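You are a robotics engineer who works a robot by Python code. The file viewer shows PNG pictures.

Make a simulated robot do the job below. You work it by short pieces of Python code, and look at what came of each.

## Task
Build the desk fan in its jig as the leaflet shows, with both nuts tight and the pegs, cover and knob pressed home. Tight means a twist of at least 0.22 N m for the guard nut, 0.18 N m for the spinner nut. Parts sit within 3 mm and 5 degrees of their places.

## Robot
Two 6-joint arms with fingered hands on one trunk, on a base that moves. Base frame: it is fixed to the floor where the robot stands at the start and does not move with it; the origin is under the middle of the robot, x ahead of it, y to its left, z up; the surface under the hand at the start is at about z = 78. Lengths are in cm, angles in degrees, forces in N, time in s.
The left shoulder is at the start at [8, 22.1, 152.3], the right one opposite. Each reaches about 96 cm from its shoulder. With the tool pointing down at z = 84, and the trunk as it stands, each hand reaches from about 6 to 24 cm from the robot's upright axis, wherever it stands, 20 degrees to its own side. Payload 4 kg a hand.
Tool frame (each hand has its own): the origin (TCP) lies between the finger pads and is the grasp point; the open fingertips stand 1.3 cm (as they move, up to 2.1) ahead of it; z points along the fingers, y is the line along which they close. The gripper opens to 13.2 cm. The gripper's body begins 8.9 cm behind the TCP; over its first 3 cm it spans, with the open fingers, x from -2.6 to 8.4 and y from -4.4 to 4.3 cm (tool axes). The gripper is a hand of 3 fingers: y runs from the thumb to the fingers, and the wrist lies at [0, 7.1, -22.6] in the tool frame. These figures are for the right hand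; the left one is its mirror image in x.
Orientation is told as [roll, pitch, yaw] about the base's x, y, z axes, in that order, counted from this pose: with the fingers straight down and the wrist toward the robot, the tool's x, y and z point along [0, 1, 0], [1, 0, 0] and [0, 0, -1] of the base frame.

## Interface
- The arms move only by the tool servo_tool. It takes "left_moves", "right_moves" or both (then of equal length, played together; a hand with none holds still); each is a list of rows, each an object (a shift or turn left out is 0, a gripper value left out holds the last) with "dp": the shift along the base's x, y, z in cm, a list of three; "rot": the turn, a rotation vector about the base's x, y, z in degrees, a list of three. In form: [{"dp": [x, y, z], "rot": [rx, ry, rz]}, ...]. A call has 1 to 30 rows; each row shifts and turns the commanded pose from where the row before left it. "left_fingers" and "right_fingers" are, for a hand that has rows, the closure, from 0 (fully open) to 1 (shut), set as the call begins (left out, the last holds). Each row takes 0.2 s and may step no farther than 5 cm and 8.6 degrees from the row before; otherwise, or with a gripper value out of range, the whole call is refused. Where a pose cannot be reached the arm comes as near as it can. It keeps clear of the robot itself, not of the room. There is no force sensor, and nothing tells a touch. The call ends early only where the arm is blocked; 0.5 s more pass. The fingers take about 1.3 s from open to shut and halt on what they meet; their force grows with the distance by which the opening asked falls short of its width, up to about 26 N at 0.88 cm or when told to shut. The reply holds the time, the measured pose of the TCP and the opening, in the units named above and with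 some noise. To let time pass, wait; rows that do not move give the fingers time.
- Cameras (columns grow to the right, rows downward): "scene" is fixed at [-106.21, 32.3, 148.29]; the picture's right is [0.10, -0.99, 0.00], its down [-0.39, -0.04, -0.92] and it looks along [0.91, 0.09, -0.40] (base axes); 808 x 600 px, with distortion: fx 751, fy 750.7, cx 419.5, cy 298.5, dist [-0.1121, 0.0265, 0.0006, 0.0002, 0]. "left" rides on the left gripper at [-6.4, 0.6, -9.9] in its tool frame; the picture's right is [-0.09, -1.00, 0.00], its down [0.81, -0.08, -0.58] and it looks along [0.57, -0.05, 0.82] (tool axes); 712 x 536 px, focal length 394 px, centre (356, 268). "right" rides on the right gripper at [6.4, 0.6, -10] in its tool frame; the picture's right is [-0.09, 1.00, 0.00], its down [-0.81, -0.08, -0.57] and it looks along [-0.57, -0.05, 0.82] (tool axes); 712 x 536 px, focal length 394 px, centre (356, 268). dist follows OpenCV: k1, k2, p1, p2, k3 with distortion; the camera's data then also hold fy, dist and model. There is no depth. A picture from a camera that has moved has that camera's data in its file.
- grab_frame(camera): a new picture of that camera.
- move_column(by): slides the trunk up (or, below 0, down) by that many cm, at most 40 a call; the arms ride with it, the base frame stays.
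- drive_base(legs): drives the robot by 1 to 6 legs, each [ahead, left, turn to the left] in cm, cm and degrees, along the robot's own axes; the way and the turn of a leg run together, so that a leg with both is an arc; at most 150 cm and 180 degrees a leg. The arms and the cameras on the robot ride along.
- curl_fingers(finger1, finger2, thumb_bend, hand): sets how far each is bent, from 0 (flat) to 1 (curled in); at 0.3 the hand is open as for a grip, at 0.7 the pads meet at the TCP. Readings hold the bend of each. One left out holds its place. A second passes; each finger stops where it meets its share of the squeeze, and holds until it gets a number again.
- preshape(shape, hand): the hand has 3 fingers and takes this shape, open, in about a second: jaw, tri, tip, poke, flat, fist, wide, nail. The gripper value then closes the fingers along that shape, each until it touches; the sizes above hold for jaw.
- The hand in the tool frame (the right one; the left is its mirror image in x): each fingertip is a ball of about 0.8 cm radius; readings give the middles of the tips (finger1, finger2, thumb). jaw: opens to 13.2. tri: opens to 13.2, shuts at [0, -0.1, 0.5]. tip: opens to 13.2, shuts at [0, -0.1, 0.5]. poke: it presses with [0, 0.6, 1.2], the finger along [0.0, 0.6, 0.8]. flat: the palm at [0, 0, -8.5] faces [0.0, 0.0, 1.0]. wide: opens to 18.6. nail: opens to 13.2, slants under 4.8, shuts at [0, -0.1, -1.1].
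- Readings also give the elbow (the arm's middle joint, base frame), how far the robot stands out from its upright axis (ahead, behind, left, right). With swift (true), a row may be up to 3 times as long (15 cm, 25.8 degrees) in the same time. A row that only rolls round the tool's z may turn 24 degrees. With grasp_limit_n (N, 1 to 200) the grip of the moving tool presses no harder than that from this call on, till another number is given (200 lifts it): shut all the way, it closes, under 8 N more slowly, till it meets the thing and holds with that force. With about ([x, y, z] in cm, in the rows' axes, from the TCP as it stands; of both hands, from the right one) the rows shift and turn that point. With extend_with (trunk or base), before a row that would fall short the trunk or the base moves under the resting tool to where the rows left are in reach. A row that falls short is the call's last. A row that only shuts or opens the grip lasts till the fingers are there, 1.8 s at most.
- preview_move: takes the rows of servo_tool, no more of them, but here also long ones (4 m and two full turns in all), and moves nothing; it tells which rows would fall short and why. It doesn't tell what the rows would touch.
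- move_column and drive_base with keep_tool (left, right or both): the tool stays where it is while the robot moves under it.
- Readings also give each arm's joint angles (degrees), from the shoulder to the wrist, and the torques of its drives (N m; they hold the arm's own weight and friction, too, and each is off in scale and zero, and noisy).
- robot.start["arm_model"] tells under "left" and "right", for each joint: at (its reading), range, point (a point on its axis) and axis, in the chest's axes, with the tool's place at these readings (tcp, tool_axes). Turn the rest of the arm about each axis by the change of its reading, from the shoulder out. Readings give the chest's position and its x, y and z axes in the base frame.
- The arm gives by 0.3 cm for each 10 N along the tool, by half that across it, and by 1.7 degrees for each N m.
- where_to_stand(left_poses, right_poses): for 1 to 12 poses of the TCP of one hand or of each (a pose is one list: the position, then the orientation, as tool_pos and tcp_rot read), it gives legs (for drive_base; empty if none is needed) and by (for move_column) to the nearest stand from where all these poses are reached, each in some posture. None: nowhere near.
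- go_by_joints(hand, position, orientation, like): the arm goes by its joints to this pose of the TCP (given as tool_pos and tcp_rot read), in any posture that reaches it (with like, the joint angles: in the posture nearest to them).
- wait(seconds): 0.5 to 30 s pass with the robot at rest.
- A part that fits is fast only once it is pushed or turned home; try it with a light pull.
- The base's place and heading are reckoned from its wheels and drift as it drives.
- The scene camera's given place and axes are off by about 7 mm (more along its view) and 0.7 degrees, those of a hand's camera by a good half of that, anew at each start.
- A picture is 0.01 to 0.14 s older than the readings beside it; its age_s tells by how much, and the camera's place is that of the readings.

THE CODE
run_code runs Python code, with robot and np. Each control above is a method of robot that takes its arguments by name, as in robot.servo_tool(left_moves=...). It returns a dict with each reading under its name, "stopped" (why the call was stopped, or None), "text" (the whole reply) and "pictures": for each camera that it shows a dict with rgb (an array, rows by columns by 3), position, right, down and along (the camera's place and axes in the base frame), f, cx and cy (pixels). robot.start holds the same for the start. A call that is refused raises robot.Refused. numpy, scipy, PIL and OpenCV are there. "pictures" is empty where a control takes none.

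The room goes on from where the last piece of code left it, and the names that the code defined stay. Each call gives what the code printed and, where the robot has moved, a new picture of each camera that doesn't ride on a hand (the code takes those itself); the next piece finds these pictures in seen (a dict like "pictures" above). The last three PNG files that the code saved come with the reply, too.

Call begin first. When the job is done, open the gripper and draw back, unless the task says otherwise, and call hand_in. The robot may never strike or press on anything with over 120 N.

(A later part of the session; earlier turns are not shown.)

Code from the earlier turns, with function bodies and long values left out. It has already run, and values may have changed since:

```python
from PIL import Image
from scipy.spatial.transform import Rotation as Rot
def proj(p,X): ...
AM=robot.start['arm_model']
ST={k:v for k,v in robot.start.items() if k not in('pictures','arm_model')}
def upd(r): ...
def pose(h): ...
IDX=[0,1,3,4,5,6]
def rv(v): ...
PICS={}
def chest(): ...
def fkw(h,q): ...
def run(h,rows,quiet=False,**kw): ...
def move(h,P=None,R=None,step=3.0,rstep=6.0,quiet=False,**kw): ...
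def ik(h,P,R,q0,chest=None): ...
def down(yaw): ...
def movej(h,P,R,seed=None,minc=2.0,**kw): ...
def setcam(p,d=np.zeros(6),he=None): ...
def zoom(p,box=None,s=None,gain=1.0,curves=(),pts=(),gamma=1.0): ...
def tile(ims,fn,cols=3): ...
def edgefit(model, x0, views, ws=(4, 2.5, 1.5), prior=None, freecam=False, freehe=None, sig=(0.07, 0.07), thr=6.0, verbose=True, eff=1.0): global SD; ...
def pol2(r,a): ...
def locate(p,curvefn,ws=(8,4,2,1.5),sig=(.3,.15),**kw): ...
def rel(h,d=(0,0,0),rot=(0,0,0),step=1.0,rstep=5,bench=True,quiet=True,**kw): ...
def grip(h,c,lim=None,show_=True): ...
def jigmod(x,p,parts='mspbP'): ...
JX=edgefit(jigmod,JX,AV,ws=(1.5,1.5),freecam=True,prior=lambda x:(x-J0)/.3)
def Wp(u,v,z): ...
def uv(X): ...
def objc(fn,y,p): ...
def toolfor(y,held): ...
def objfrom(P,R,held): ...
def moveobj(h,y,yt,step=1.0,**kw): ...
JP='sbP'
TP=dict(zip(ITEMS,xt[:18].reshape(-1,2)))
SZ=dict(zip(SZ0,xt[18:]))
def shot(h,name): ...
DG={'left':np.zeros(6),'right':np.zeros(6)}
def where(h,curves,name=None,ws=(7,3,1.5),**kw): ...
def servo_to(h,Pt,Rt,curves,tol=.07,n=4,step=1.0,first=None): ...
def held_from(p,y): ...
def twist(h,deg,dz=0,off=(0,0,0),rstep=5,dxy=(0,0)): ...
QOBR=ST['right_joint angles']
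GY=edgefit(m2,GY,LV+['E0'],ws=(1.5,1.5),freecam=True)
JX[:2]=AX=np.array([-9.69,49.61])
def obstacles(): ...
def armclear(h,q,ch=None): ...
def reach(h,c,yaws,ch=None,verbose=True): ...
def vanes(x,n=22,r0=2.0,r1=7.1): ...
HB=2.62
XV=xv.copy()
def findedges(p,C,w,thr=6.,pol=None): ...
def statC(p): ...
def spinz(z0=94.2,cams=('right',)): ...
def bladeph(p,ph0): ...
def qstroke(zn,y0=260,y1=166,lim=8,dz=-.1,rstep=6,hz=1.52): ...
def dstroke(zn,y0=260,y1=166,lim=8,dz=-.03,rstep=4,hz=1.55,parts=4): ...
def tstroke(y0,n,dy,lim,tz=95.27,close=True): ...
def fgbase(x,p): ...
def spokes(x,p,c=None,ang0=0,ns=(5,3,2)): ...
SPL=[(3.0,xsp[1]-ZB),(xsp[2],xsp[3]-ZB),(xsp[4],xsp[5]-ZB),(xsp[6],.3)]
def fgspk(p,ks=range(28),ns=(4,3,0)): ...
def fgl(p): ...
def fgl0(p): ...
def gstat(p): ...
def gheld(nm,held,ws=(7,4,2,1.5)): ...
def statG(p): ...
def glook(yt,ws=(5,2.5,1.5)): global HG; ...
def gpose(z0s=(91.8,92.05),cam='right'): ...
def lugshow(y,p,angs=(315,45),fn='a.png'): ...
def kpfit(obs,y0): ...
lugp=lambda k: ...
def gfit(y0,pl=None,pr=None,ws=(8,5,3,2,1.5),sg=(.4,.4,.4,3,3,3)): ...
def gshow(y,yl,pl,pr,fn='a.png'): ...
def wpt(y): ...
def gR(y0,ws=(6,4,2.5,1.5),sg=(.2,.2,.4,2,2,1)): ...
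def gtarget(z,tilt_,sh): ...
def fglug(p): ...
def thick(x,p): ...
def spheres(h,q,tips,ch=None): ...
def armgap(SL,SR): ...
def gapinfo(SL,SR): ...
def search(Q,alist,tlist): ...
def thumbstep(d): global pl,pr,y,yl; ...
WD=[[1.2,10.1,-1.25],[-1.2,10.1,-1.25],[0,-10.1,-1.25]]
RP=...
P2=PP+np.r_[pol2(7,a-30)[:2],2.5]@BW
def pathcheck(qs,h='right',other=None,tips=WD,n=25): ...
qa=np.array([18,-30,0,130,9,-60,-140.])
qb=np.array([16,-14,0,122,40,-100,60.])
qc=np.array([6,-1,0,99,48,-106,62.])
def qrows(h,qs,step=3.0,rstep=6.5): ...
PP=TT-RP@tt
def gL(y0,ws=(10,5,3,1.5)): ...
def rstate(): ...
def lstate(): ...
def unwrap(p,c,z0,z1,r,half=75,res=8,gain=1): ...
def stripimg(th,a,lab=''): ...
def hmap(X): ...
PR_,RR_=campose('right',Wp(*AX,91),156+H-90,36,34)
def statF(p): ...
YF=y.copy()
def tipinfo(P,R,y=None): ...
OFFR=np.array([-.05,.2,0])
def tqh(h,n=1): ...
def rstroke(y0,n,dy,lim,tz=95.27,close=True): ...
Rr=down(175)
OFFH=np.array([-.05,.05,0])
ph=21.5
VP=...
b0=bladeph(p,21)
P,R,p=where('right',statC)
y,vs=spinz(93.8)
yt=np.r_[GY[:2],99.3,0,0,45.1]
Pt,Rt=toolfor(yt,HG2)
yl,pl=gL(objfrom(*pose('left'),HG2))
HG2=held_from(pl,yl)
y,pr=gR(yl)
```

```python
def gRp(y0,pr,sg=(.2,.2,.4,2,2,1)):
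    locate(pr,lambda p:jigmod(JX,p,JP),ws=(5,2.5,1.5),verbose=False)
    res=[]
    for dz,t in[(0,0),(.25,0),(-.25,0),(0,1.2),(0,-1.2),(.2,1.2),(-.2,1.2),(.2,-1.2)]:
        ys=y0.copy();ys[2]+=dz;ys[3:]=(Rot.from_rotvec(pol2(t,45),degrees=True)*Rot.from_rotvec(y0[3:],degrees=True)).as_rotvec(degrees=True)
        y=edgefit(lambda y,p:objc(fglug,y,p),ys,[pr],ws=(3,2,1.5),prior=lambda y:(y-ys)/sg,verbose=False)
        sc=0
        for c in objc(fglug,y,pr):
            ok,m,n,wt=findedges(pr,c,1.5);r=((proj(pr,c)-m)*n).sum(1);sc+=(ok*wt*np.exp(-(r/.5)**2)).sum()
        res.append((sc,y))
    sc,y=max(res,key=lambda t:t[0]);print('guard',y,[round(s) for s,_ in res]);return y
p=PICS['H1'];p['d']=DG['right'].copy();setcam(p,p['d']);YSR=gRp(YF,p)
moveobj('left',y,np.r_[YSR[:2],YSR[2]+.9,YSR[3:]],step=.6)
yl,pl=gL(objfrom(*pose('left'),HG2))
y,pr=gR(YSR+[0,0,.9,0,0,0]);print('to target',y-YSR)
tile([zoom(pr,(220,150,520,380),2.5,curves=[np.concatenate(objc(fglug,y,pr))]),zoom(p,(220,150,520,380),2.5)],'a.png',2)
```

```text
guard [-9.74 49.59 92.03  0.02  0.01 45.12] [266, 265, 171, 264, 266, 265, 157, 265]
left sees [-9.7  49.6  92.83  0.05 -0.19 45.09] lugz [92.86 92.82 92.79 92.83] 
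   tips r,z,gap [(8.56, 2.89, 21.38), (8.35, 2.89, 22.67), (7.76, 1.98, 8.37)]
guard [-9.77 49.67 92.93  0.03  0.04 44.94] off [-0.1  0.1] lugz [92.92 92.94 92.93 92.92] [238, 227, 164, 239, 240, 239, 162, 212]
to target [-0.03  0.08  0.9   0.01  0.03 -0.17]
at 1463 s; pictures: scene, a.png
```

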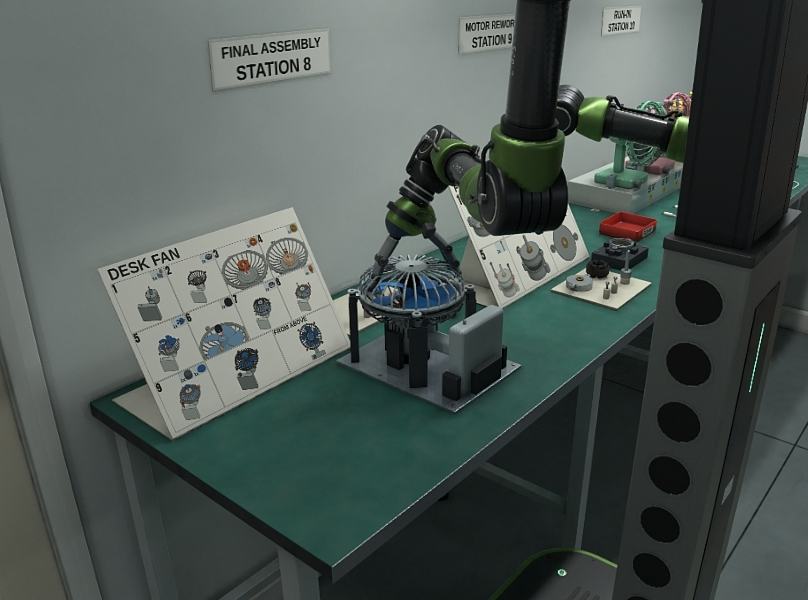

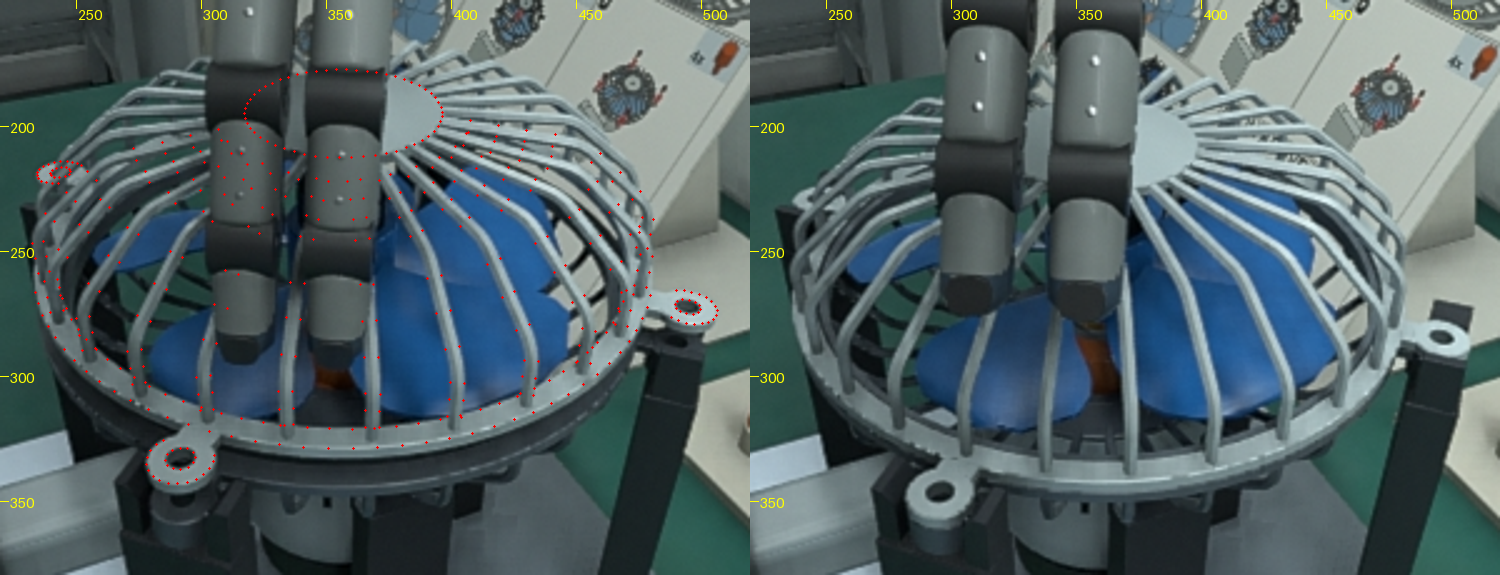

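```python
moveobj('left',y,YSR+[0,0,.45,0,0,0],step=.2)
y,pr=gR(YSR+[0,0,.45,0,0,0]);print('to target',y-YSR)
if np.hypot(*(y-YSR)[:2])>.09:
    moveobj('left',y,YSR+[0,0,.42,0,0,0],step=.2)
    y,pr=gR(YSR+[0,0,.42,0,0,0]);print('to target',y-YSR)
moveobj('left',y,YSR+[0,0,.0,0,0,0],step=.15)
y,pr=gR(YSR);print('to target',y-YSR)
yl,pl=gL(objfrom(*pose('left'),HG2));print(held_from(pl,yl)[0],HG2[0])
tile([zoom(pr,(220,150,520,380),2.5,curves=[np.concatenate(objc(fglug,y,pr))]),zoom(PICS['H1'],(220,150,520,380),2.5)],'a.png',2)
```

```text
guard [-9.75 49.48 92.5   0.03 -0.19 45.02] off [-0.08 -0.1 ] lugz [92.54 92.49 92.47 92.51] [249, 250, 162, 250, 251, 249, 165, 115]
to target [-0.01 -0.11  0.47  0.   -0.2  -0.1 ]
guard [-9.74 49.57 92.01 -0.09 -0.12 44.95] off [-0.08 -0.01] lugz [92.02 91.98 91.99 92.03] [121, 108, 251, 142, 119, 111, 252, 105]
to target [-0.01 -0.02 -0.03 -0.11 -0.13 -0.16]
guard [-9.61 49.65 92.51  0.27  0.2  45.37] off [0.06 0.07] lugz [92.5  92.57 92.53 92.45] [168, 251, 102, 113, 151, 169, 104, 252]
to target [0.13 0.06 0.48 0.25 0.2  0.26]
left sees [-9.66 49.71 92.42  0.36  0.1  45.38] lugz [92.43 92.49 92.41 92.35] 
   tips r,z,gap [(8.56, 2.89, 21.38), (8.35, 2.89, 22.67), (7.76, 1.98, 8.37)]
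[ 0.33 -0.52  2.56] [ 0.33 -0.52  2.55]
at 1468 s; pictures: scene, a.png
```

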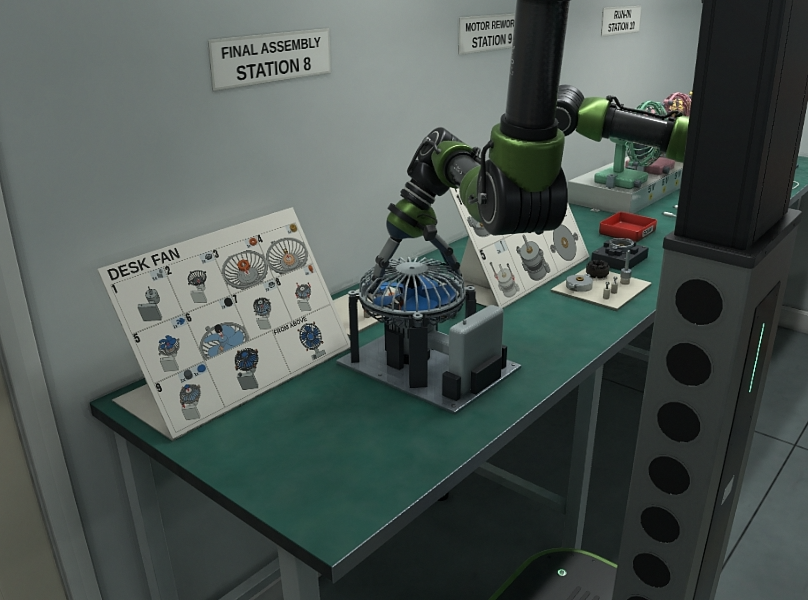

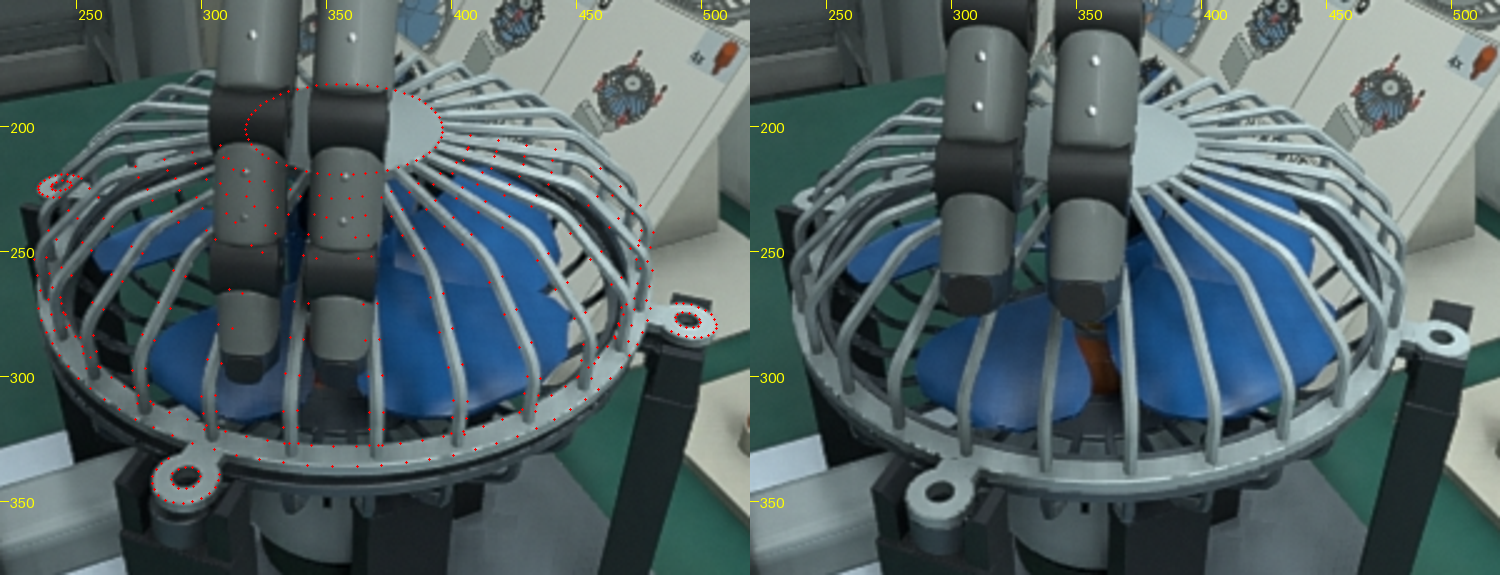

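```python
print(uv(pose('left')[0]),ST['chest position'])
moveobj('left',y,YSR+[0,0,.02,0,0,0],step=.15)
print(uv(pose('left')[0]),ST['chest position'])
y,pr=gR(YSR);print('to target',y-YSR)
print(uv(pose('left')[0]),ST['chest position'])
yl,pl=gL(objfrom(*pose('left'),HG2));print(held_from(pl,yl)[0],HG2[0])
tile([zoom(pr,(220,150,520,380),2.5,curves=[np.concatenate(objc(fglug,y,pr))]),zoom(PICS['H1'],(220,150,520,380),2.5)],'a.png',2)
```

```text
[-9.61 49.04 94.87] [0.54, 8.21, 157.52]
[-9.77 48.95 94.6 ] [0.54, 8.18, 157.52]
guard [-9.73 49.59 92.19  0.51 -0.59 45.14] off [-0.06  0.01] lugz [92.33 92.23 92.05 92.14] [165, 250, 152, 163, 250, 250, 163, 250]
to target [ 0.01 -0.    0.15  0.48 -0.59  0.03]
[-9.79 48.94 94.56] [0.55, 8.18, 157.52]
left sees [-9.67 49.58 91.98  0.43 -0.61 45.17] lugz [92.12 92.02 91.85 91.95] 
   tips r,z,gap [(8.5, 2.84, 21.37), (8.37, 2.86, 22.66), (7.76, 1.88, 8.42)]
[ 0.37 -0.44  2.54] [ 0.33 -0.52  2.55]
at 1470 s; pictures: scene, a.png
```

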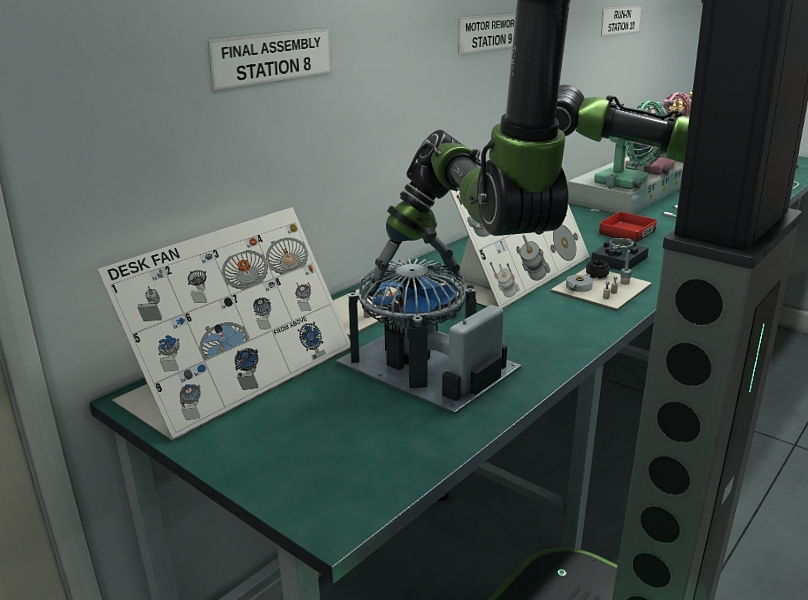

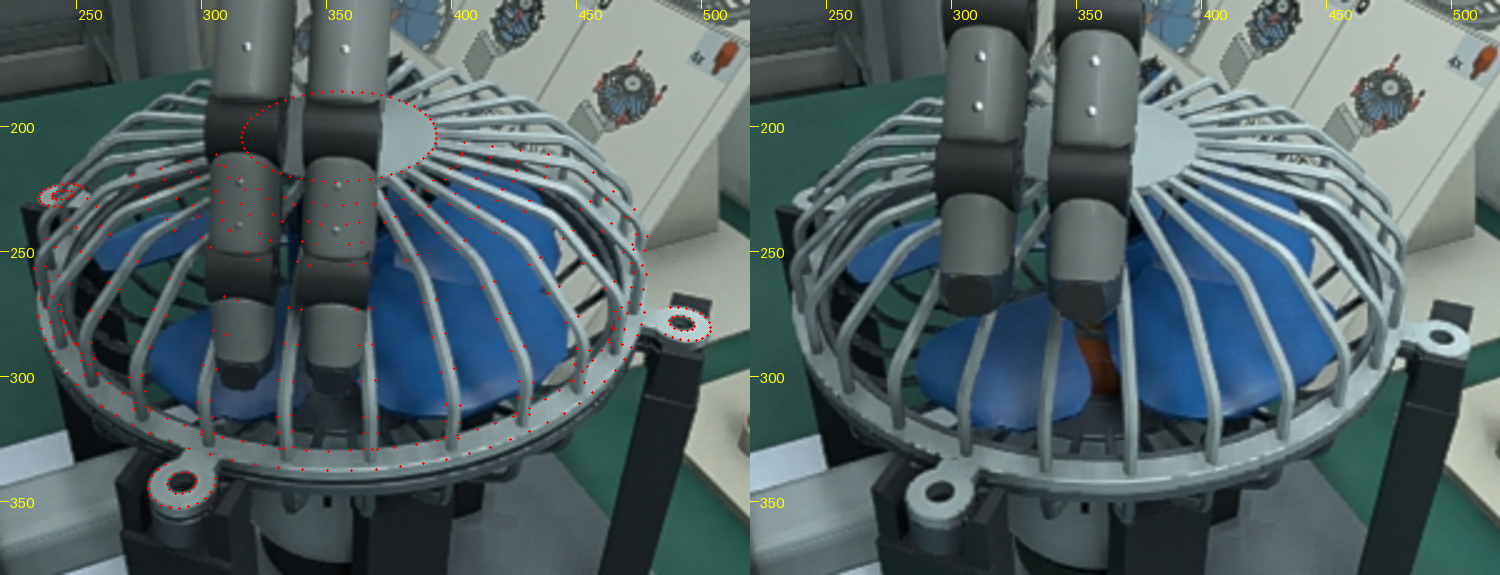

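```python
moveobj('left',y,YSR+[.04,.04,-.02,0,0,0],step=.08,rstep=.3)
print(uv(pose('left')[0]),ST['chest position'])
y,pr=gR(YSR);print('to target',y-YSR)
yl,pl=gL(objfrom(*pose('left'),HG2));print(held_from(pl,yl)[0],HG2[0])
tile([zoom(pr,(220,150,520,380),2.5,curves=[np.concatenate(objc(fglug,y,pr))]),zoom(PICS['H1'],(220,150,520,380),2.5)],'a.png',2)
```

```text
[-9.66 49.11 94.28] [0.52, 8.21, 157.52]
guard [-9.61 49.57 92.01  0.   -0.09 44.98] off [ 0.06 -0.  ] lugz [92.03 92.01 92.   92.02] [250, 110, 250, 251, 249, 214, 250, 106]
to target [ 0.13 -0.02 -0.02 -0.02 -0.1  -0.14]
left sees [-9.73 49.52 91.88  0.13 -0.28 45.09] lugz [91.94 91.88 91.82 91.88] 
   tips r,z,gap [(8.14, 2.67, 21.42), (8.05, 2.6, 22.71), (7.67, 1.77, 8.37)]
[ 0.35 -0.3   2.36] [ 0.33 -0.52  2.55]
at 1472 s; pictures: scene, a.png
```

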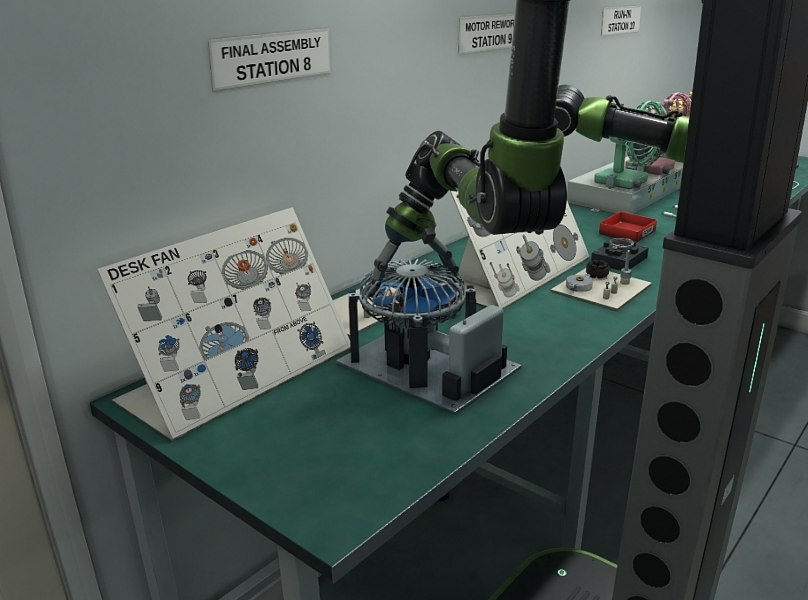

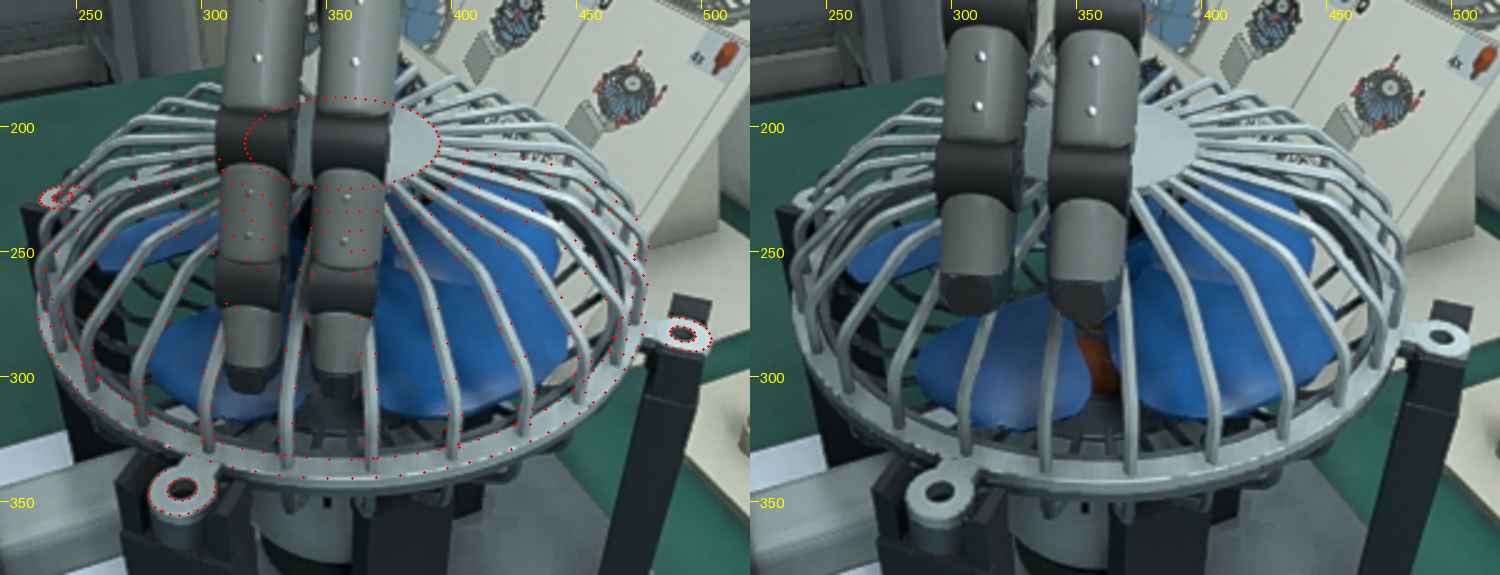

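```python
SL=spheres('left',ST['left_joint angles'],ST['left_fingertips']);SLo=spheres('left',ST['left_joint angles'],[[-a,b,c] for a,b,c in WD])
q2,e=ik('right',P2,RP,np.array(qc,float));qp,e2=ik('right',PP,RP,q2);print(q2,qp,e,e2)
OB=obstacles()
pathcheck([ST['right_joint angles'],qa,qb,qc,q2,qp],'right',np.vstack([SL,SLo]))
print(uv(P2+RP@np.array(WD[2])),gapinfo(SL,spheres('right',qp,WD)))
for dz in(.5,1,2,3):
    qq,e=ik('left',pose('left')[0]+[0,0,dz],pose('left')[1],np.array(ST['left_joint angles']));print(dz,gapinfo(spheres('left',qq,[[-a,b,c] for a,b,c in WD]),spheres('right',qp,WD)))
```

```text
[   2.81    7.7     0.     82.23   50.48 -107.8    63.6 ] [ -6.32   9.15   0.    75.55  51.3  -97.42  65.35] 1.2863173236499672e-13 3.7110409643072974e-14
gap 6.5 floor 17.3 obst 8.8
gap 5.0 floor 13.5 obst 7.7
gap 3.6 floor 4.2 obst 2.8
gap 2.0 floor 3.9 obst 3.0
gap 0.9 floor -0.7 obst -0.4
[ -0.96  50.61 100.1 ] (np.float64(1.3), np.int64(14), np.int64(20))
0.5 (np.float64(1.9), np.int64(14), np.int64(20))
1 (np.float64(2.2), np.int64(14), np.int64(21))
2 (np.float64(2.7), np.int64(14), np.int64(21))
3 (np.float64(3.1), np.int64(13), np.int64(21))
at 1472 s; pictures: none, as the robot has not moved
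```

```python
run('right',qrows('right',[ST['right_joint angles'],qa,qb,qc]))
move('right',P2,RP,step=1.5)
move('right',PP+[0,0,2.0],RP,step=1.0)
rel('right',(0,0,-1.0),step=.3)
TR0=tqh('right',2)
rstate()
for i in range(4):
    rel('right',(0,0,-.25),step=.125);F=rstate()
    if abs(F[2])>6: break
pl=shot('left','H2');Image.fromarray(pl['rgb']).save('a.png')
```

```text
right [39.18, 39.65, 99.89] [17.8, 4.7, -6.4] open 18.49 q [6.1, -1.2, 0.0, 98.8, 48.0, -105.7, 61.5] t 1482.4
right [37.3, 41.9, 96.9] [9.9, 11.8, -3.7] open 18.49 q [2.9, 7.0, 0.0, 83.6, 50.5, -108.3, 63.8] t 1483.6
right [31.79, 45.72, 96.1] [10.1, 12.0, -4.0] open 18.49 q [-6.0, 7.8, 0.0, 80.8, 51.9, -99.6, 68.1] t 1485.5
R tip [-7.89 50.64 98.44] TCP [ 0.44 55.68 94.97] [10.3 12.  -4.1] [0.0, -10.24, -1.39] [0.02, 0.02, 0.22] F [-0.23  0.68 -0.36] M [-0.13  0.    0.06] chest [0.64, 8.34, 157.61]
R tip [-7.91 50.76 98.12] TCP [ 0.42 55.8  94.65] [10.3 12.  -4.1] [0.0, -10.24, -1.39] [0.02, 0.02, 0.22] F [ 1.33  1.8  -0.91] M [-0.36  0.33  0.27] chest [0.64, 8.34, 157.61]
R tip [-7.81 50.77 97.83] TCP [ 0.52 55.82 94.36] [10.3 12.  -4.1] [0.0, -10.24, -1.39] [0.02, 0.02, 0.22] F [ 0.76  1.99 -1.15] M [-0.34  0.24  0.29] chest [0.64, 8.34, 157.61]
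R tip [-7.91 50.69 97.77] TCP [ 0.42 55.73 94.3 ] [10.2 12.  -4.1] [0.0, -10.24, -1.39] [0.02, 0.02, 0.22] F [-0.92 -0.35 -1.18] M [ 0.13 -0.07 -0.09] chest [0.64, 8.34, 157.61]
R tip [-7.9  50.72 97.57] TCP [ 0.39 55.77 94.03] [10.2 12.4 -4. ] [0.0, -10.24, -1.39] [0.02, 0.02, 0.21] F [ 0.61  3.18 -2.63] M [-0.51  0.21  0.4 ] chest [0.64, 8.32, 157.61]
at 1491 s; pictures: scene, a.png
```

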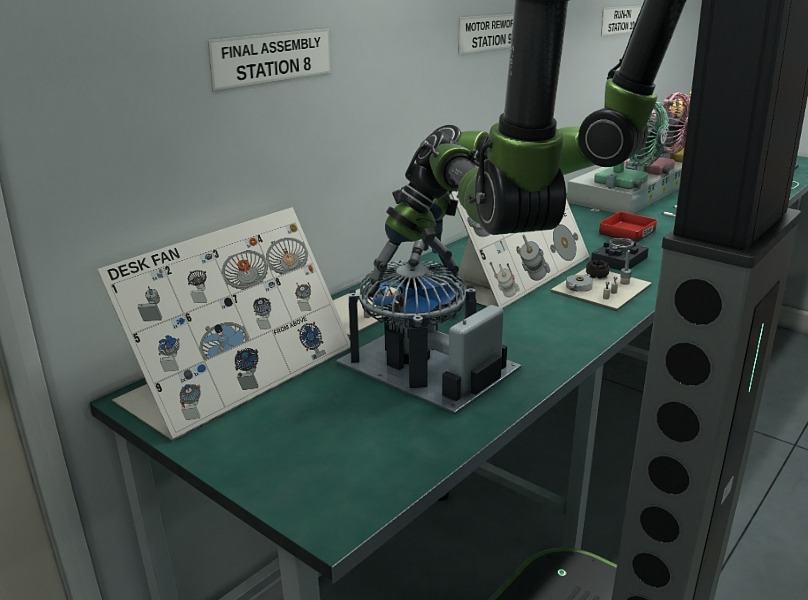

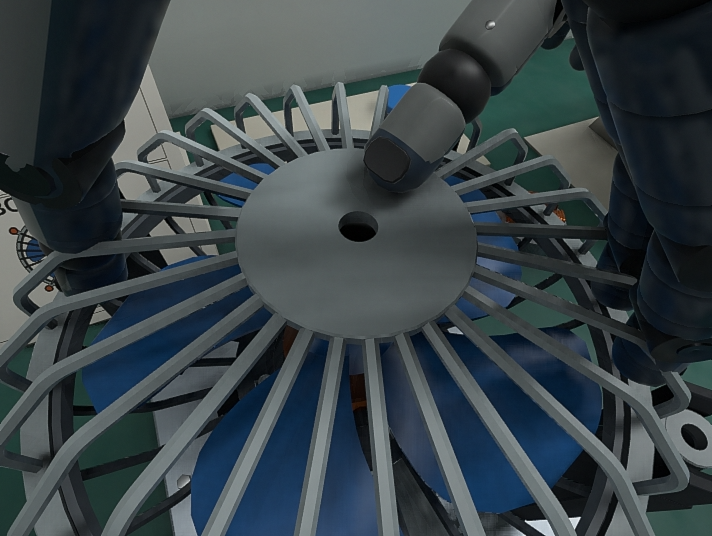

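```python
rel('right',(0,0,-.3),step=.1);rstate()
grip('left',.12,15)
yl,pl=gL(YF);rstate()
grip('left',0,15)
yl,pl2=gL(YF);rstate();print(ST['left_fingertips'])
tile([Image.fromarray(pl['rgb']),Image.fromarray(pl2['rgb'])],'a.png',2)
```

```text
R tip [-8.03 50.59 97.38] TCP [ 0.36 55.62 93.79] [10.1 12.8 -4.1] [0.03, -10.33, -1.35] [0.02, 0.02, 0.2] F [ 2.52  3.95 -6.  ] M [-0.5   0.13  0.48] chest [0.59, 8.31, 157.62]
grip 0.12 open 16.56 [0.15, 0.16, 0.32] [[-1.27, 9.02, -0.64], [1.16, 9.01, -0.5], [0.07, -9.15, -0.62]]
left sees [-9.75 49.58 91.89  0.   -0.18 45.18] lugz [91.92 91.88 91.86 91.91] 
   tips r,z,gap [(9.27, 3.6, 21.44), (9.17, 3.42, 22.62), (9.01, 2.46, 8.36)]
R tip [-7.91 50.63 97.49] TCP [ 0.5  55.72 93.76] [10.2 12.8 -4.1] [0.02, -10.41, -1.48] [0.02, 0.02, 0.02] F [-1.5  -1.33 -1.63] M [ 0.28 -0.23 -0.09] chest [0.66, 8.32, 157.61]
grip 0 open 18.56 [0.02, 0.02, 0.03] [[-1.22, 10.2, -1.25], [1.23, 10.16, -1.21], [0.01, -10.43, -1.58]]
left sees [-9.64 49.53 91.94 -0.08 -0.3  45.26] lugz [91.99 91.91 91.9  91.98] 
   tips r,z,gap [(10.45, 4.23, 21.55), (10.34, 4.15, 22.6), (10.16, 3.26, 8.31)]
R tip [-7.85 50.54 97.38] TCP [ 0.56 55.73 93.51] [10.2 12.7 -4. ] [-0.02, -10.49, -1.63] [0.02, 0.02, 0.07] F [-0.59 -2.36 -0.03] M [ 0.54 -0.33 -0.25] chest [0.63, 8.24, 157.7]
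[[-1.22, 10.2, -1.25], [1.23, 10.16, -1.21], [0.01, -10.31, -1.54]]
at 1496 s; pictures: scene, a.png
```

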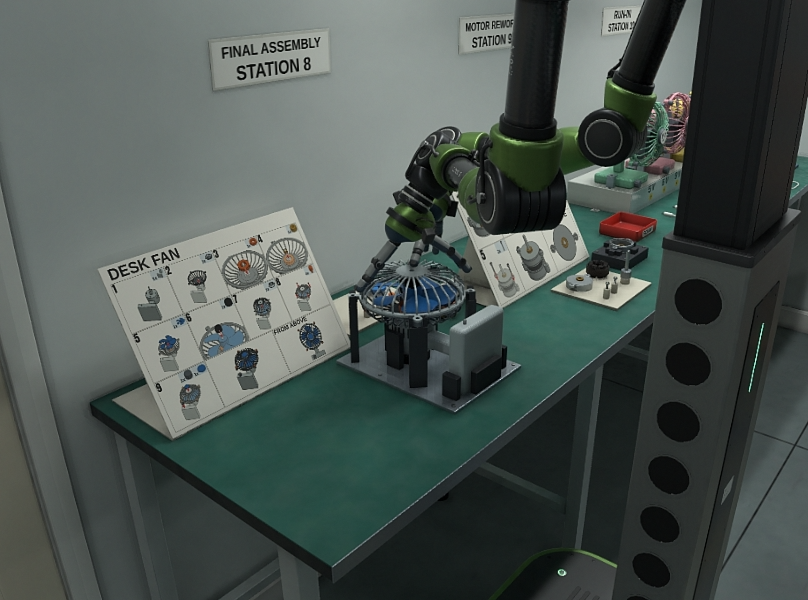

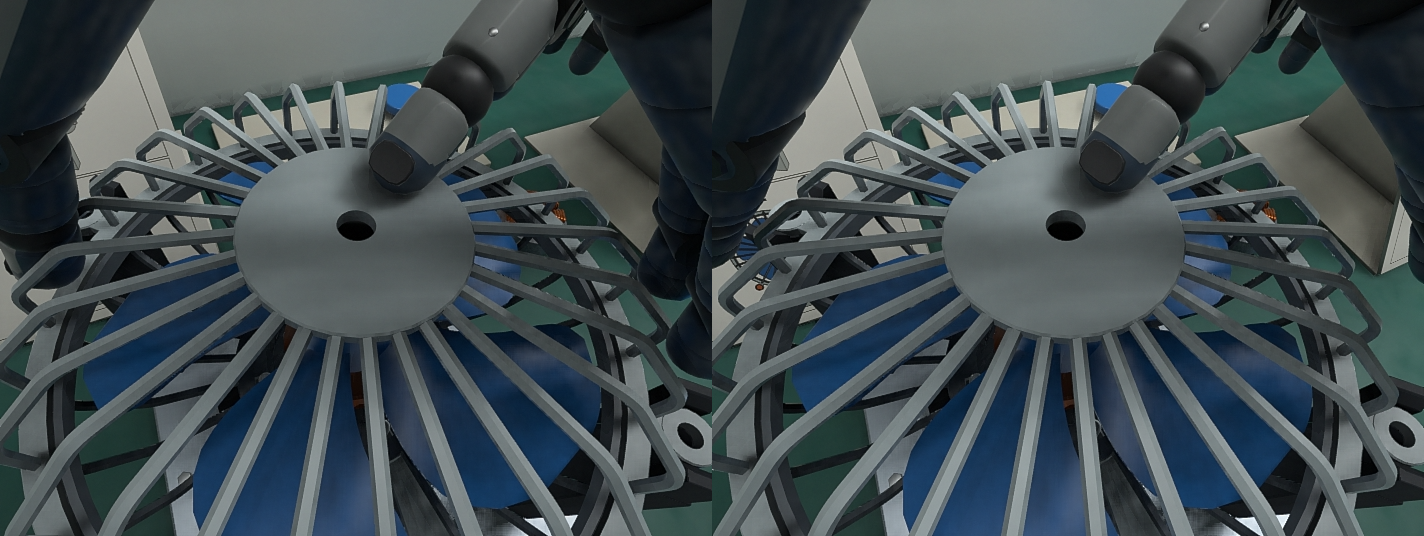

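```python
rel('left',(0,0,5),step=1)
rel('right',(0,0,2.2),step=.5)
move('right',P2+[0,0,1],RP,step=1.5)
P,R=fkw('right',np.array(qc,float));move('right',P,R,step=1.5)
rel('left',(0,0,5),step=1.5)
run('right',qrows('right',[qc,qb,qa]))
movej('right',PR_,RR_,seed=QOBR)
pl=shot('left','H3');pr=shot('right','H4')
for p in(pl,pr): p['d']=DG[p['h']].copy();setcam(p,p['d']);locate(p,statF,ws=(6,3,1.5),verbose=False)
y0=YF.copy()
y=edgefit(lambda y,p:objc(fgl,y,p)+jigmod(JX,p,'bP'),y0,[pl,pr],ws=(3,2,1.5),freecam=True,sig=(.3,.15),prior=lambda y:(y-y0)/(.2,.2,.3,1,1,1))
print(y,'blade',bladeph(pl,21),bladeph(pr,21))
tile([Image.fromarray(pl['rgb']),Image.fromarray(pr['rgb'])],'a.png',2)
```

```text
right [37.38, 41.82, 97.6] [9.9, 12.4, -3.7] open 18.53 q [3.0, 7.2, 0.0, 84.3, 51.1, -109.1, 64.7] t 1500.3
right [39.25, 39.55, 100.34] [17.8, 4.4, -6.6] open 18.53 q [6.2, -1.3, 0.0, 99.8, 48.0, -106.1, 62.1] t 1501.6
> ["right hand out of reach, approached as far as the arm can: row 8 (row 8: the arm would meet the robot's body; short by 1.2 cm and 6.0 degrees)"]
right [38.36, 29.02, 106.63] [-38.9, -19.5, -174.7] open 18.53 q [19.1, -28.7, 0.0, 129.5, 12.1, -63.5, -129.1] t 1511.9
right [29.71, 31.01, 103.79] [-18.8, 2.2, -142.7] open 18.53 q [-19.3, -31.1, 0.0, 129.7, -16.1, -55.5, -130.7] t 1514.0
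n [726, 847] med [0.2  0.29]
[-9.76 49.58 91.96 -0.05  0.01 45.26] blade 22.052260779361998 22.154186877560605
at 1515 s; pictures: scene, a.png
```

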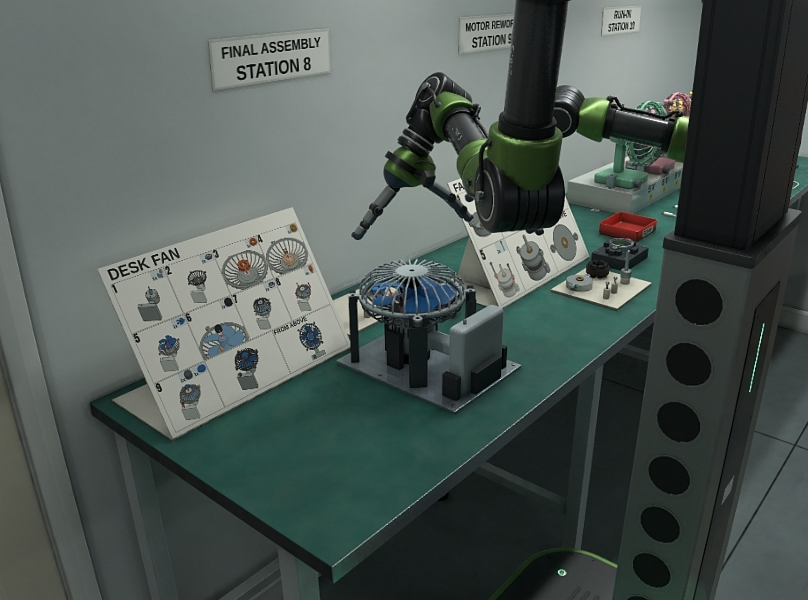

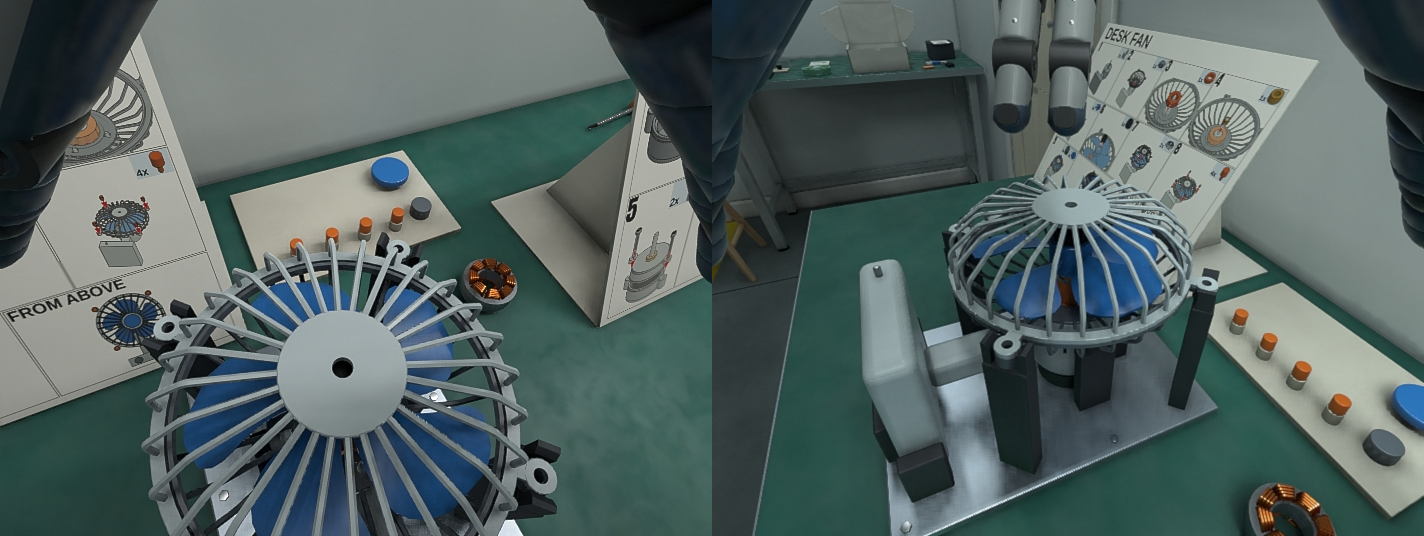

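```python
YF=y.copy();YF[3:5]=0;print(SZ)
def table(h,c,yaws,chs):
    cc,A=chest();rg=np.array(AM[h]['range'])
    for ch in chs:
        o=reach(h,c,yaws,ch,False);c2=cc.copy();c2[2]=ch
        print(h,ch,' '.join('%d:%d/%.1f'%(yw,np.minimum(q-rg[:,0],rg[:,1]-q)[IDX].min(),armclear(h,q,(c2,A)).min()) for yw,q in o.items()))
for n in('peg1','peg4'):
    print(n)
    table('right',(*TP[n],81.6),range(60,220,15),(126,130,134,138))
    table('left',(*TP[n],81.6),range(150,320,15),(126,130,134,138))
for ph in(45,135,225,315):
    print('lug',ph);c=YF[:2]+pol2(11.09,ph)[:2]
    table('right',(*c,94.2),range(60,240,15),(157.6,));table('left',(*c,94.2),range(120,320,15),(157.6,))
tile([Image.fromarray(PICS[n]['rgb']).resize((534,402)) for n in('sh_tri','sh_tip','sh_nail')],'a.png',3)
for n in('sh_tri','sh_tip','sh_nail'): print(PICS[n].get('tips'))
```

```text
{'zt': np.float64(78.66753912854193), 'nut_r': np.float64(2.4696151167275864), 'nut_ri': np.float64(1.3348300341538952), 'nut_z': np.float64(80.036333408873), 'spin_r': np.float64(1.4517928935642959), 'spin_z': np.float64(80.20877540675944), 'sp_r': np.float64(0.8905760005009591), 'sp_ri': np.float64(0.4058989411959949), 'sp_z': np.float64(79.62965418348675), 'peg_r': np.float64(0.6902730392268482), 'peg_z0': np.float64(80.07015411195613), 'peg_z': np.float64(81.44039423956245), 'hold_r': np.float64(0.7493639977672454), 'knob_r': np.float64(1.228362012227021), 'knob_z': np.float64(80.19768215115813), 'cov_r': np.float64(2.4009882687270077), 'cov_z0': np.float64(79.52256609491442), 'cov_z': np.float64(80.31228600642652), 'e0': np.float64(-10.724598495251618), 'e1': np.float64(12.6), 'e2': np.float64(65.3), 'e3': np.float64(80.7557195315586), 'ta': np.float64(0.022259497155030946)}
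peg1
right 126 105:3/-3.4 120:11/-3.6 135:19/-3.6 150:26/-3.4 165:31/-3.0 180:17/-2.3 195:1/-1.4
right 130 90:1/0.0 105:8/-1.0 120:15/-1.5 135:23/-1.8 150:31/-1.7 165:34/-1.6 180:19/-1.1 195:2/-0.2
right 134 60:1/-1.8 75:3/-0.4 90:7/0.5 105:13/1.3 120:20/0.9 135:28/0.3 150:36/0.0 165:37/0.0 180:21/0.4 195:3/0.9
right 138 75:13/-0.4 90:15/0.5 105:19/1.3 120:26/1.8 135:34/2.3 150:41/1.9 165:41/1.7 180:23/1.8 195:4/2.1 210:0/2.8
left 126 150:2/-5.3 180:13/-5.0 195:28/-4.9 210:27/-5.0 225:19/-4.7 240:12/-5.0 255:4/-4.7
left 130 150:2/-3.5 180:15/-3.9 195:31/-3.8 210:32/-4.0 225:24/-3.6 240:16/-2.8 255:9/-2.5 270:1/-1.2
left 134 150:3/-1.5 180:17/-1.7 195:33/-1.7 210:37/-1.7 225:29/-1.1 240:21/-0.4 255:14/0.2 270:7/1.5 285:1/2.9
left 138 150:4/0.6 180:19/0.6 195:36/0.6 210:42/1.0 225:34/1.5 240:27/2.2 255:19/3.1 270:13/3.9 285:10/3.9 300:11/3.7
peg4
right 126 105:6/0.6 120:14/0.7 135:21/1.2 150:28/2.0 165:19/3.0 180:4/4.1 210:10/6.3
right 130 90:2/2.2 105:10/1.8 120:18/1.8 135:26/2.2 150:33/2.9 165:21/3.9 180:5/5.0 210:11/7.1
right 134 75:0/4.6 90:7/3.9 105:15/3.4 120:23/3.2 135:31/3.4 150:38/4.0 165:24/4.7 180:6/5.8 210:13/8.0
right 138 60:1/6.5 75:6/6.3 90:12/5.3 105:20/4.7 120:28/4.5 135:36/4.7 150:43/5.1 165:26/5.8 180:8/6.7 210:15/8.8
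left 126 165:9/-4.9 180:25/-4.8 195:34/-4.6 210:27/-3.7 225:20/-2.7 240:13/-1.3 255:7/0.4 270:2/2.3 285:1/5.4
left 130 165:11/-3.2 180:28/-2.7 195:39/-2.2 210:32/-1.4 225:25/-0.2 240:18/1.4 255:13/3.4 270:12/7.0
left 134 165:12/-0.7 180:30/-0.3 195:45/0.4 210:37/1.4 225:30/2.7 240:24/4.7 255:14/8.0
left 138 165:14/2.1 180:34/2.5 195:50/3.3 210:43/4.3 225:33/6.0
lug 45
right 157.6 75:3/6.2 90:9/6.2 105:16/6.1 120:24/6.1 135:33/6.1 150:42/6.1 165:45/6.1 180:27/6.2 195:6/6.2 210:0/6.3 225:21/6.4
left 157.6 120:34/6.1 135:14/6.1 165:14/6.1 180:34/6.2 195:50/6.2 210:41/6.3 225:32/6.4 240:23/6.5 255:16/6.6 270:10/6.6 285:5/6.7 300:1/6.7 315:0/6.7
lug 135
right 157.6 105:22/6.6 120:26/6.5 135:32/6.4 150:40/6.3 165:48/6.3 180:47/6.2 195:28/6.1 210:7/6.1 225:0/6.1
left 157.6 120:45/6.5 135:38/6.4 150:19/6.3 180:9/6.2 195:30/6.1 210:47/6.1 225:40/6.1 240:31/6.1 255:22/6.1 270:13/6.2 285:6/6.3 300:0/6.3
lug 225
right 157.6 105:2/6.7 120:8/6.8 135:16/6.8 150:24/6.8 165:33/6.7 180:43/6.7 195:43/6.6 210:25/6.5 225:3/6.4
left 157.6 120:37/6.8 135:35/6.8 150:12/6.8 180:23/6.7 195:36/6.6 210:37/6.5 225:33/6.4 240:23/6.4 255:13/6.3 270:5/6.2
lug 315
right 157.6 105:4/6.2 120:12/6.3 135:22/6.4 150:31/6.5 165:42/6.6 180:41/6.7 195:25/6.7 210:1/6.7 225:6/6.7
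left 157.6 120:19/6.3 150:11/6.5 165:32/6.6 180:46/6.7 195:38/6.7 210:28/6.7 225:19/6.7 240:10/6.7 255:2/6.7
None
None
None
at 1515 s; pictures: a.png
```

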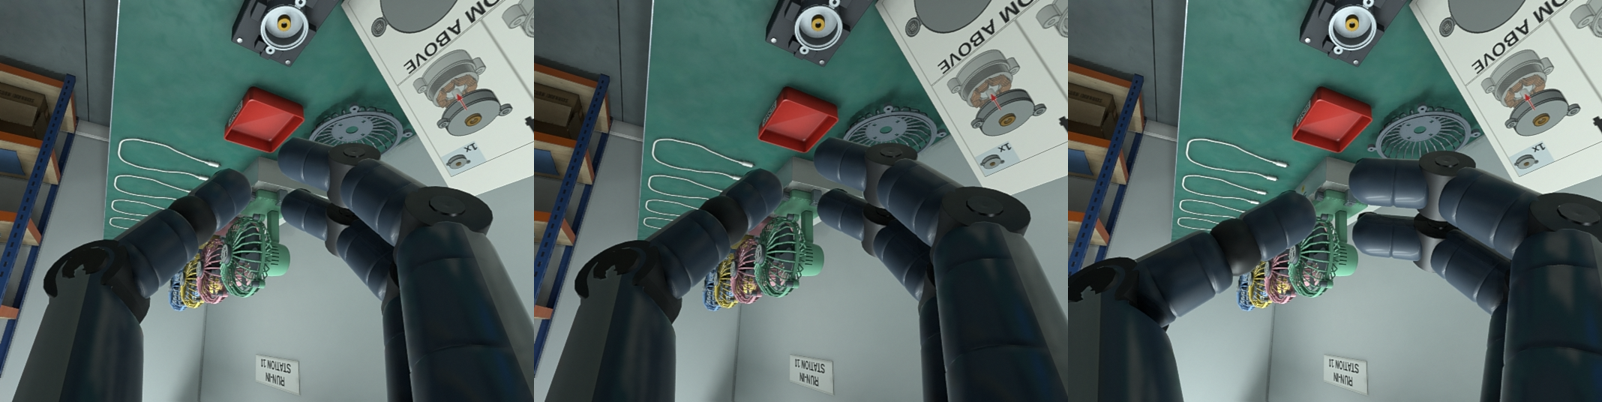

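```python
for n in('peg1','peg2','peg3','peg4','knob','cover'):
    print(n)
    table('right',(*TP[n],81.55 if n[0]=='p' else 80.3),range(120,200,15),(136,140,142,144,146))
    table('left',(*TP[n],81.55 if n[0]=='p' else 80.3),range(195,290,15),(136,140,142,144))
SPK=np.concatenate([np.concatenate([np.linspace(pol2(a[0],360/28*k)+[0,0,a[1]],pol2(b[0],360/28*k)+[0,0,b[1]],14) for a,b in zip(SPL,SPL[1:])]) for k in range(-5,6)])
def fingerpts(tips):
    S=[]
    for i,tp in enumerate(tips):
        s=1 if i<2 else -1;w=abs(tp[1]);ky=min(3.9+.52*w,w+3.4)
        ch=[(np.array(tp,float),.87),(np.array([tp[0],s*(w+.42*(ky-w)),tp[2]-1.2]),.98),(np.array([tp[0],s*ky,-3.0]),1.15)]
        for (a,ra),(b,rb) in zip(ch,ch[1:]): S+=[(*(a+(b-a)*f),ra+(rb-ra)*f) for f in np.linspace(0,1,6)]
    return np.array(S)
for e in(0,.3,.6):
    o=[]
    for al in(0,5,10,15,20,25,30):
        ps=90-al;ey=pol2(1,ps);ex=pol2(1,ps+90);m=[]
        for tips in([[1.2,1.08,.45],[-1.2,1.08,.45],[0,-1.29,.45]],[[1.2,2.0,.45],[-1.2,2.0,.45],[0,-2.1,.45]]):
            S=fingerpts(tips);X=np.array([11.09,0,.3+e+1.47])+np.outer(S[:,0],ex)+np.outer(S[:,1]-.2,ey)-np.outer(S[:,2],[0,0,1])
            m.append((np.linalg.norm(X[:,None]-SPK[None],axis=2).min(1)-S[:,3]-.16).min())
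        o.append('%d:%.2f/%.2f'%(al,*m))
    print(e,o)
```

```text
peg1
right 136 120:23/1.8 135:31/1.4 150:39/0.9 165:39/0.8 180:22/1.0 195:3/1.5
right 140 120:29/1.8 135:37/2.3 150:44/2.6 165:43/2.5 180:25/2.4 195:4/2.7
right 142 120:33/1.8 135:40/2.3 150:47/2.6 165:45/2.8 180:26/2.8 195:5/2.9
right 144 120:31/1.8 135:41/2.3 150:48/2.6 165:47/2.8 180:28/2.8 195:6/2.9
right 146 120:14/1.8 135:33/2.3 150:42/2.6 165:48/2.8 180:30/2.8 195:7/2.9
left 136 195:35/-0.5 210:40/-0.4 225:32/0.1 240:24/0.9 255:16/1.6 270:10/3.0 285:5/3.9
left 140 195:38/1.6 210:45/2.0 225:37/2.5 240:30/3.2 255:23/4.0 270:18/3.9 285:16/3.9
left 142 195:40/2.4 210:48/2.8 225:40/3.3 240:33/3.7 255:27/4.0 270:22/3.9
left 144 195:42/2.9 210:52/3.2 225:44/3.4 240:36/3.7 255:26/4.0
peg2
right 136 120:23/1.6 135:31/1.3 150:39/1.3 165:34/1.6 180:17/2.2
right 140 120:29/3.3 135:37/2.8 150:45/2.7 165:38/2.7 180:19/3.3
right 142 120:32/3.9 135:40/3.4 150:48/3.2 165:40/3.3 180:21/3.7
right 144 120:35/4.1 135:43/3.9 150:51/3.7 165:42/3.7 180:22/3.9 195:0/4.1
right 146 120:34/4.1 135:43/3.9 150:50/3.7 165:44/3.8 180:24/3.9 195:0/4.1
left 136 195:39/-0.3 210:39/0.3 225:31/1.1 240:24/1.9 255:17/3.1 270:12/4.8 285:10/5.8
left 140 195:43/2.1 210:45/2.6 225:37/3.4 240:30/4.4 255:25/5.3
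left 142 195:45/2.9 210:48/3.6 225:41/4.3 240:34/5.1 255:18/5.3
left 144 195:48/3.6 210:46/4.2 225:38/4.8 240:25/5.1
peg3
right 136 120:24/2.3 135:32/2.3 150:40/2.7 165:30/3.4 180:12/4.1
right 140 120:30/3.7 135:38/3.5 150:46/3.6 165:33/4.2 180:14/5.1
right 142 120:32/4.3 135:41/4.0 150:49/4.1 165:34/4.6 180:15/5.5
right 144 120:36/4.9 135:44/4.5 150:52/4.6 165:36/5.0 180:16/5.6
right 146 120:39/5.5 135:47/5.0 150:55/5.0 165:39/5.3 180:18/5.6
left 136 195:44/0.6 210:39/1.4 225:32/2.5 240:25/3.8 255:20/5.5
left 140 195:48/3.1 210:45/3.8 225:38/4.9 240:28/6.6
left 142 195:49/3.9 210:42/4.7 225:33/6.1
left 144 195:43/4.7 210:35/5.7 225:21/6.7
peg4
right 136 120:25/3.9 135:34/4.1 150:41/4.5 165:25/5.2 180:7/6.2
right 140 120:31/5.0 135:39/5.1 150:45/5.6 165:28/6.2 180:8/7.0
right 142 120:34/5.6 135:42/5.6 150:47/6.0 165:29/6.6 180:9/7.4
right 144 120:37/6.1 135:45/6.0 150:49/6.4 165:31/7.0 180:10/7.8
right 146 120:40/6.6 135:48/6.4 150:51/6.7 165:33/7.3 180:11/7.9
left 136 195:48/1.8 210:40/2.9 225:34/4.4 240:27/6.7
left 140 195:45/4.4 210:37/5.7 225:23/7.8
left 142 195:39/5.5 210:29/7.0
left 144 195:31/6.7
knob
right 136 120:30/5.2 135:38/5.5 150:38/6.1 165:21/7.0 180:2/8.2 195:0/7.9
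right 140 120:35/6.3 135:43/6.4 150:41/6.9 165:23/7.8 180:3/8.9 195:1/7.9
right 142 120:38/7.0 135:46/6.9 150:43/7.4 165:25/8.2 180:4/9.2 195:2/7.9
right 144 120:41/7.4 135:49/7.5 150:46/7.8 165:27/8.5 180:4/9.6 195:2/8.0
right 146 120:44/8.0 135:52/7.8 150:48/8.2 165:29/8.9 180:5/9.7 195:3/8.0
left 136 195:37/4.1 210:25/6.4
left 140 195:15/8.1
left 142 
left 144 
cover
right 136 120:37/3.6 135:44/3.8 150:41/4.0 165:23/4.1 180:3/4.1 195:1/4.1
right 140 120:35/3.6 135:44/3.8 150:45/4.0 165:26/4.1 180:4/4.1 195:2/4.1
right 142 120:25/3.6 135:37/3.8 150:44/4.0 165:28/4.1 180:5/4.1 195:3/4.1
right 144 135:28/3.8 150:37/4.0 165:30/4.1 180:6/4.1 195:4/4.1
right 146 150:28/4.0 165:34/4.1 180:7/4.1 195:5/4.1
left 136 
left 140 
left 142 
left 144 
0 ['0:-0.56/-0.52', '5:-0.40/-0.35', '10:-0.22/-0.17', '15:-0.07/-0.00', '20:-0.21/-0.16', '25:-0.44/-0.40', '30:-0.65/-0.64']
0.3 ['0:-0.43/-0.52', '5:-0.32/-0.34', '10:-0.20/-0.16', '15:-0.05/0.00', '20:-0.14/-0.16', '25:-0.33/-0.39', '30:-0.51/-0.63']
0.6 ['0:-0.28/-0.51', '5:-0.21/-0.34', '10:-0.10/-0.16', '15:-0.01/0.01', '20:-0.04/-0.15', '25:-0.20/-0.37', '30:-0.34/-0.59']
at 1515 s; pictures: none, as the robot has not moved
```

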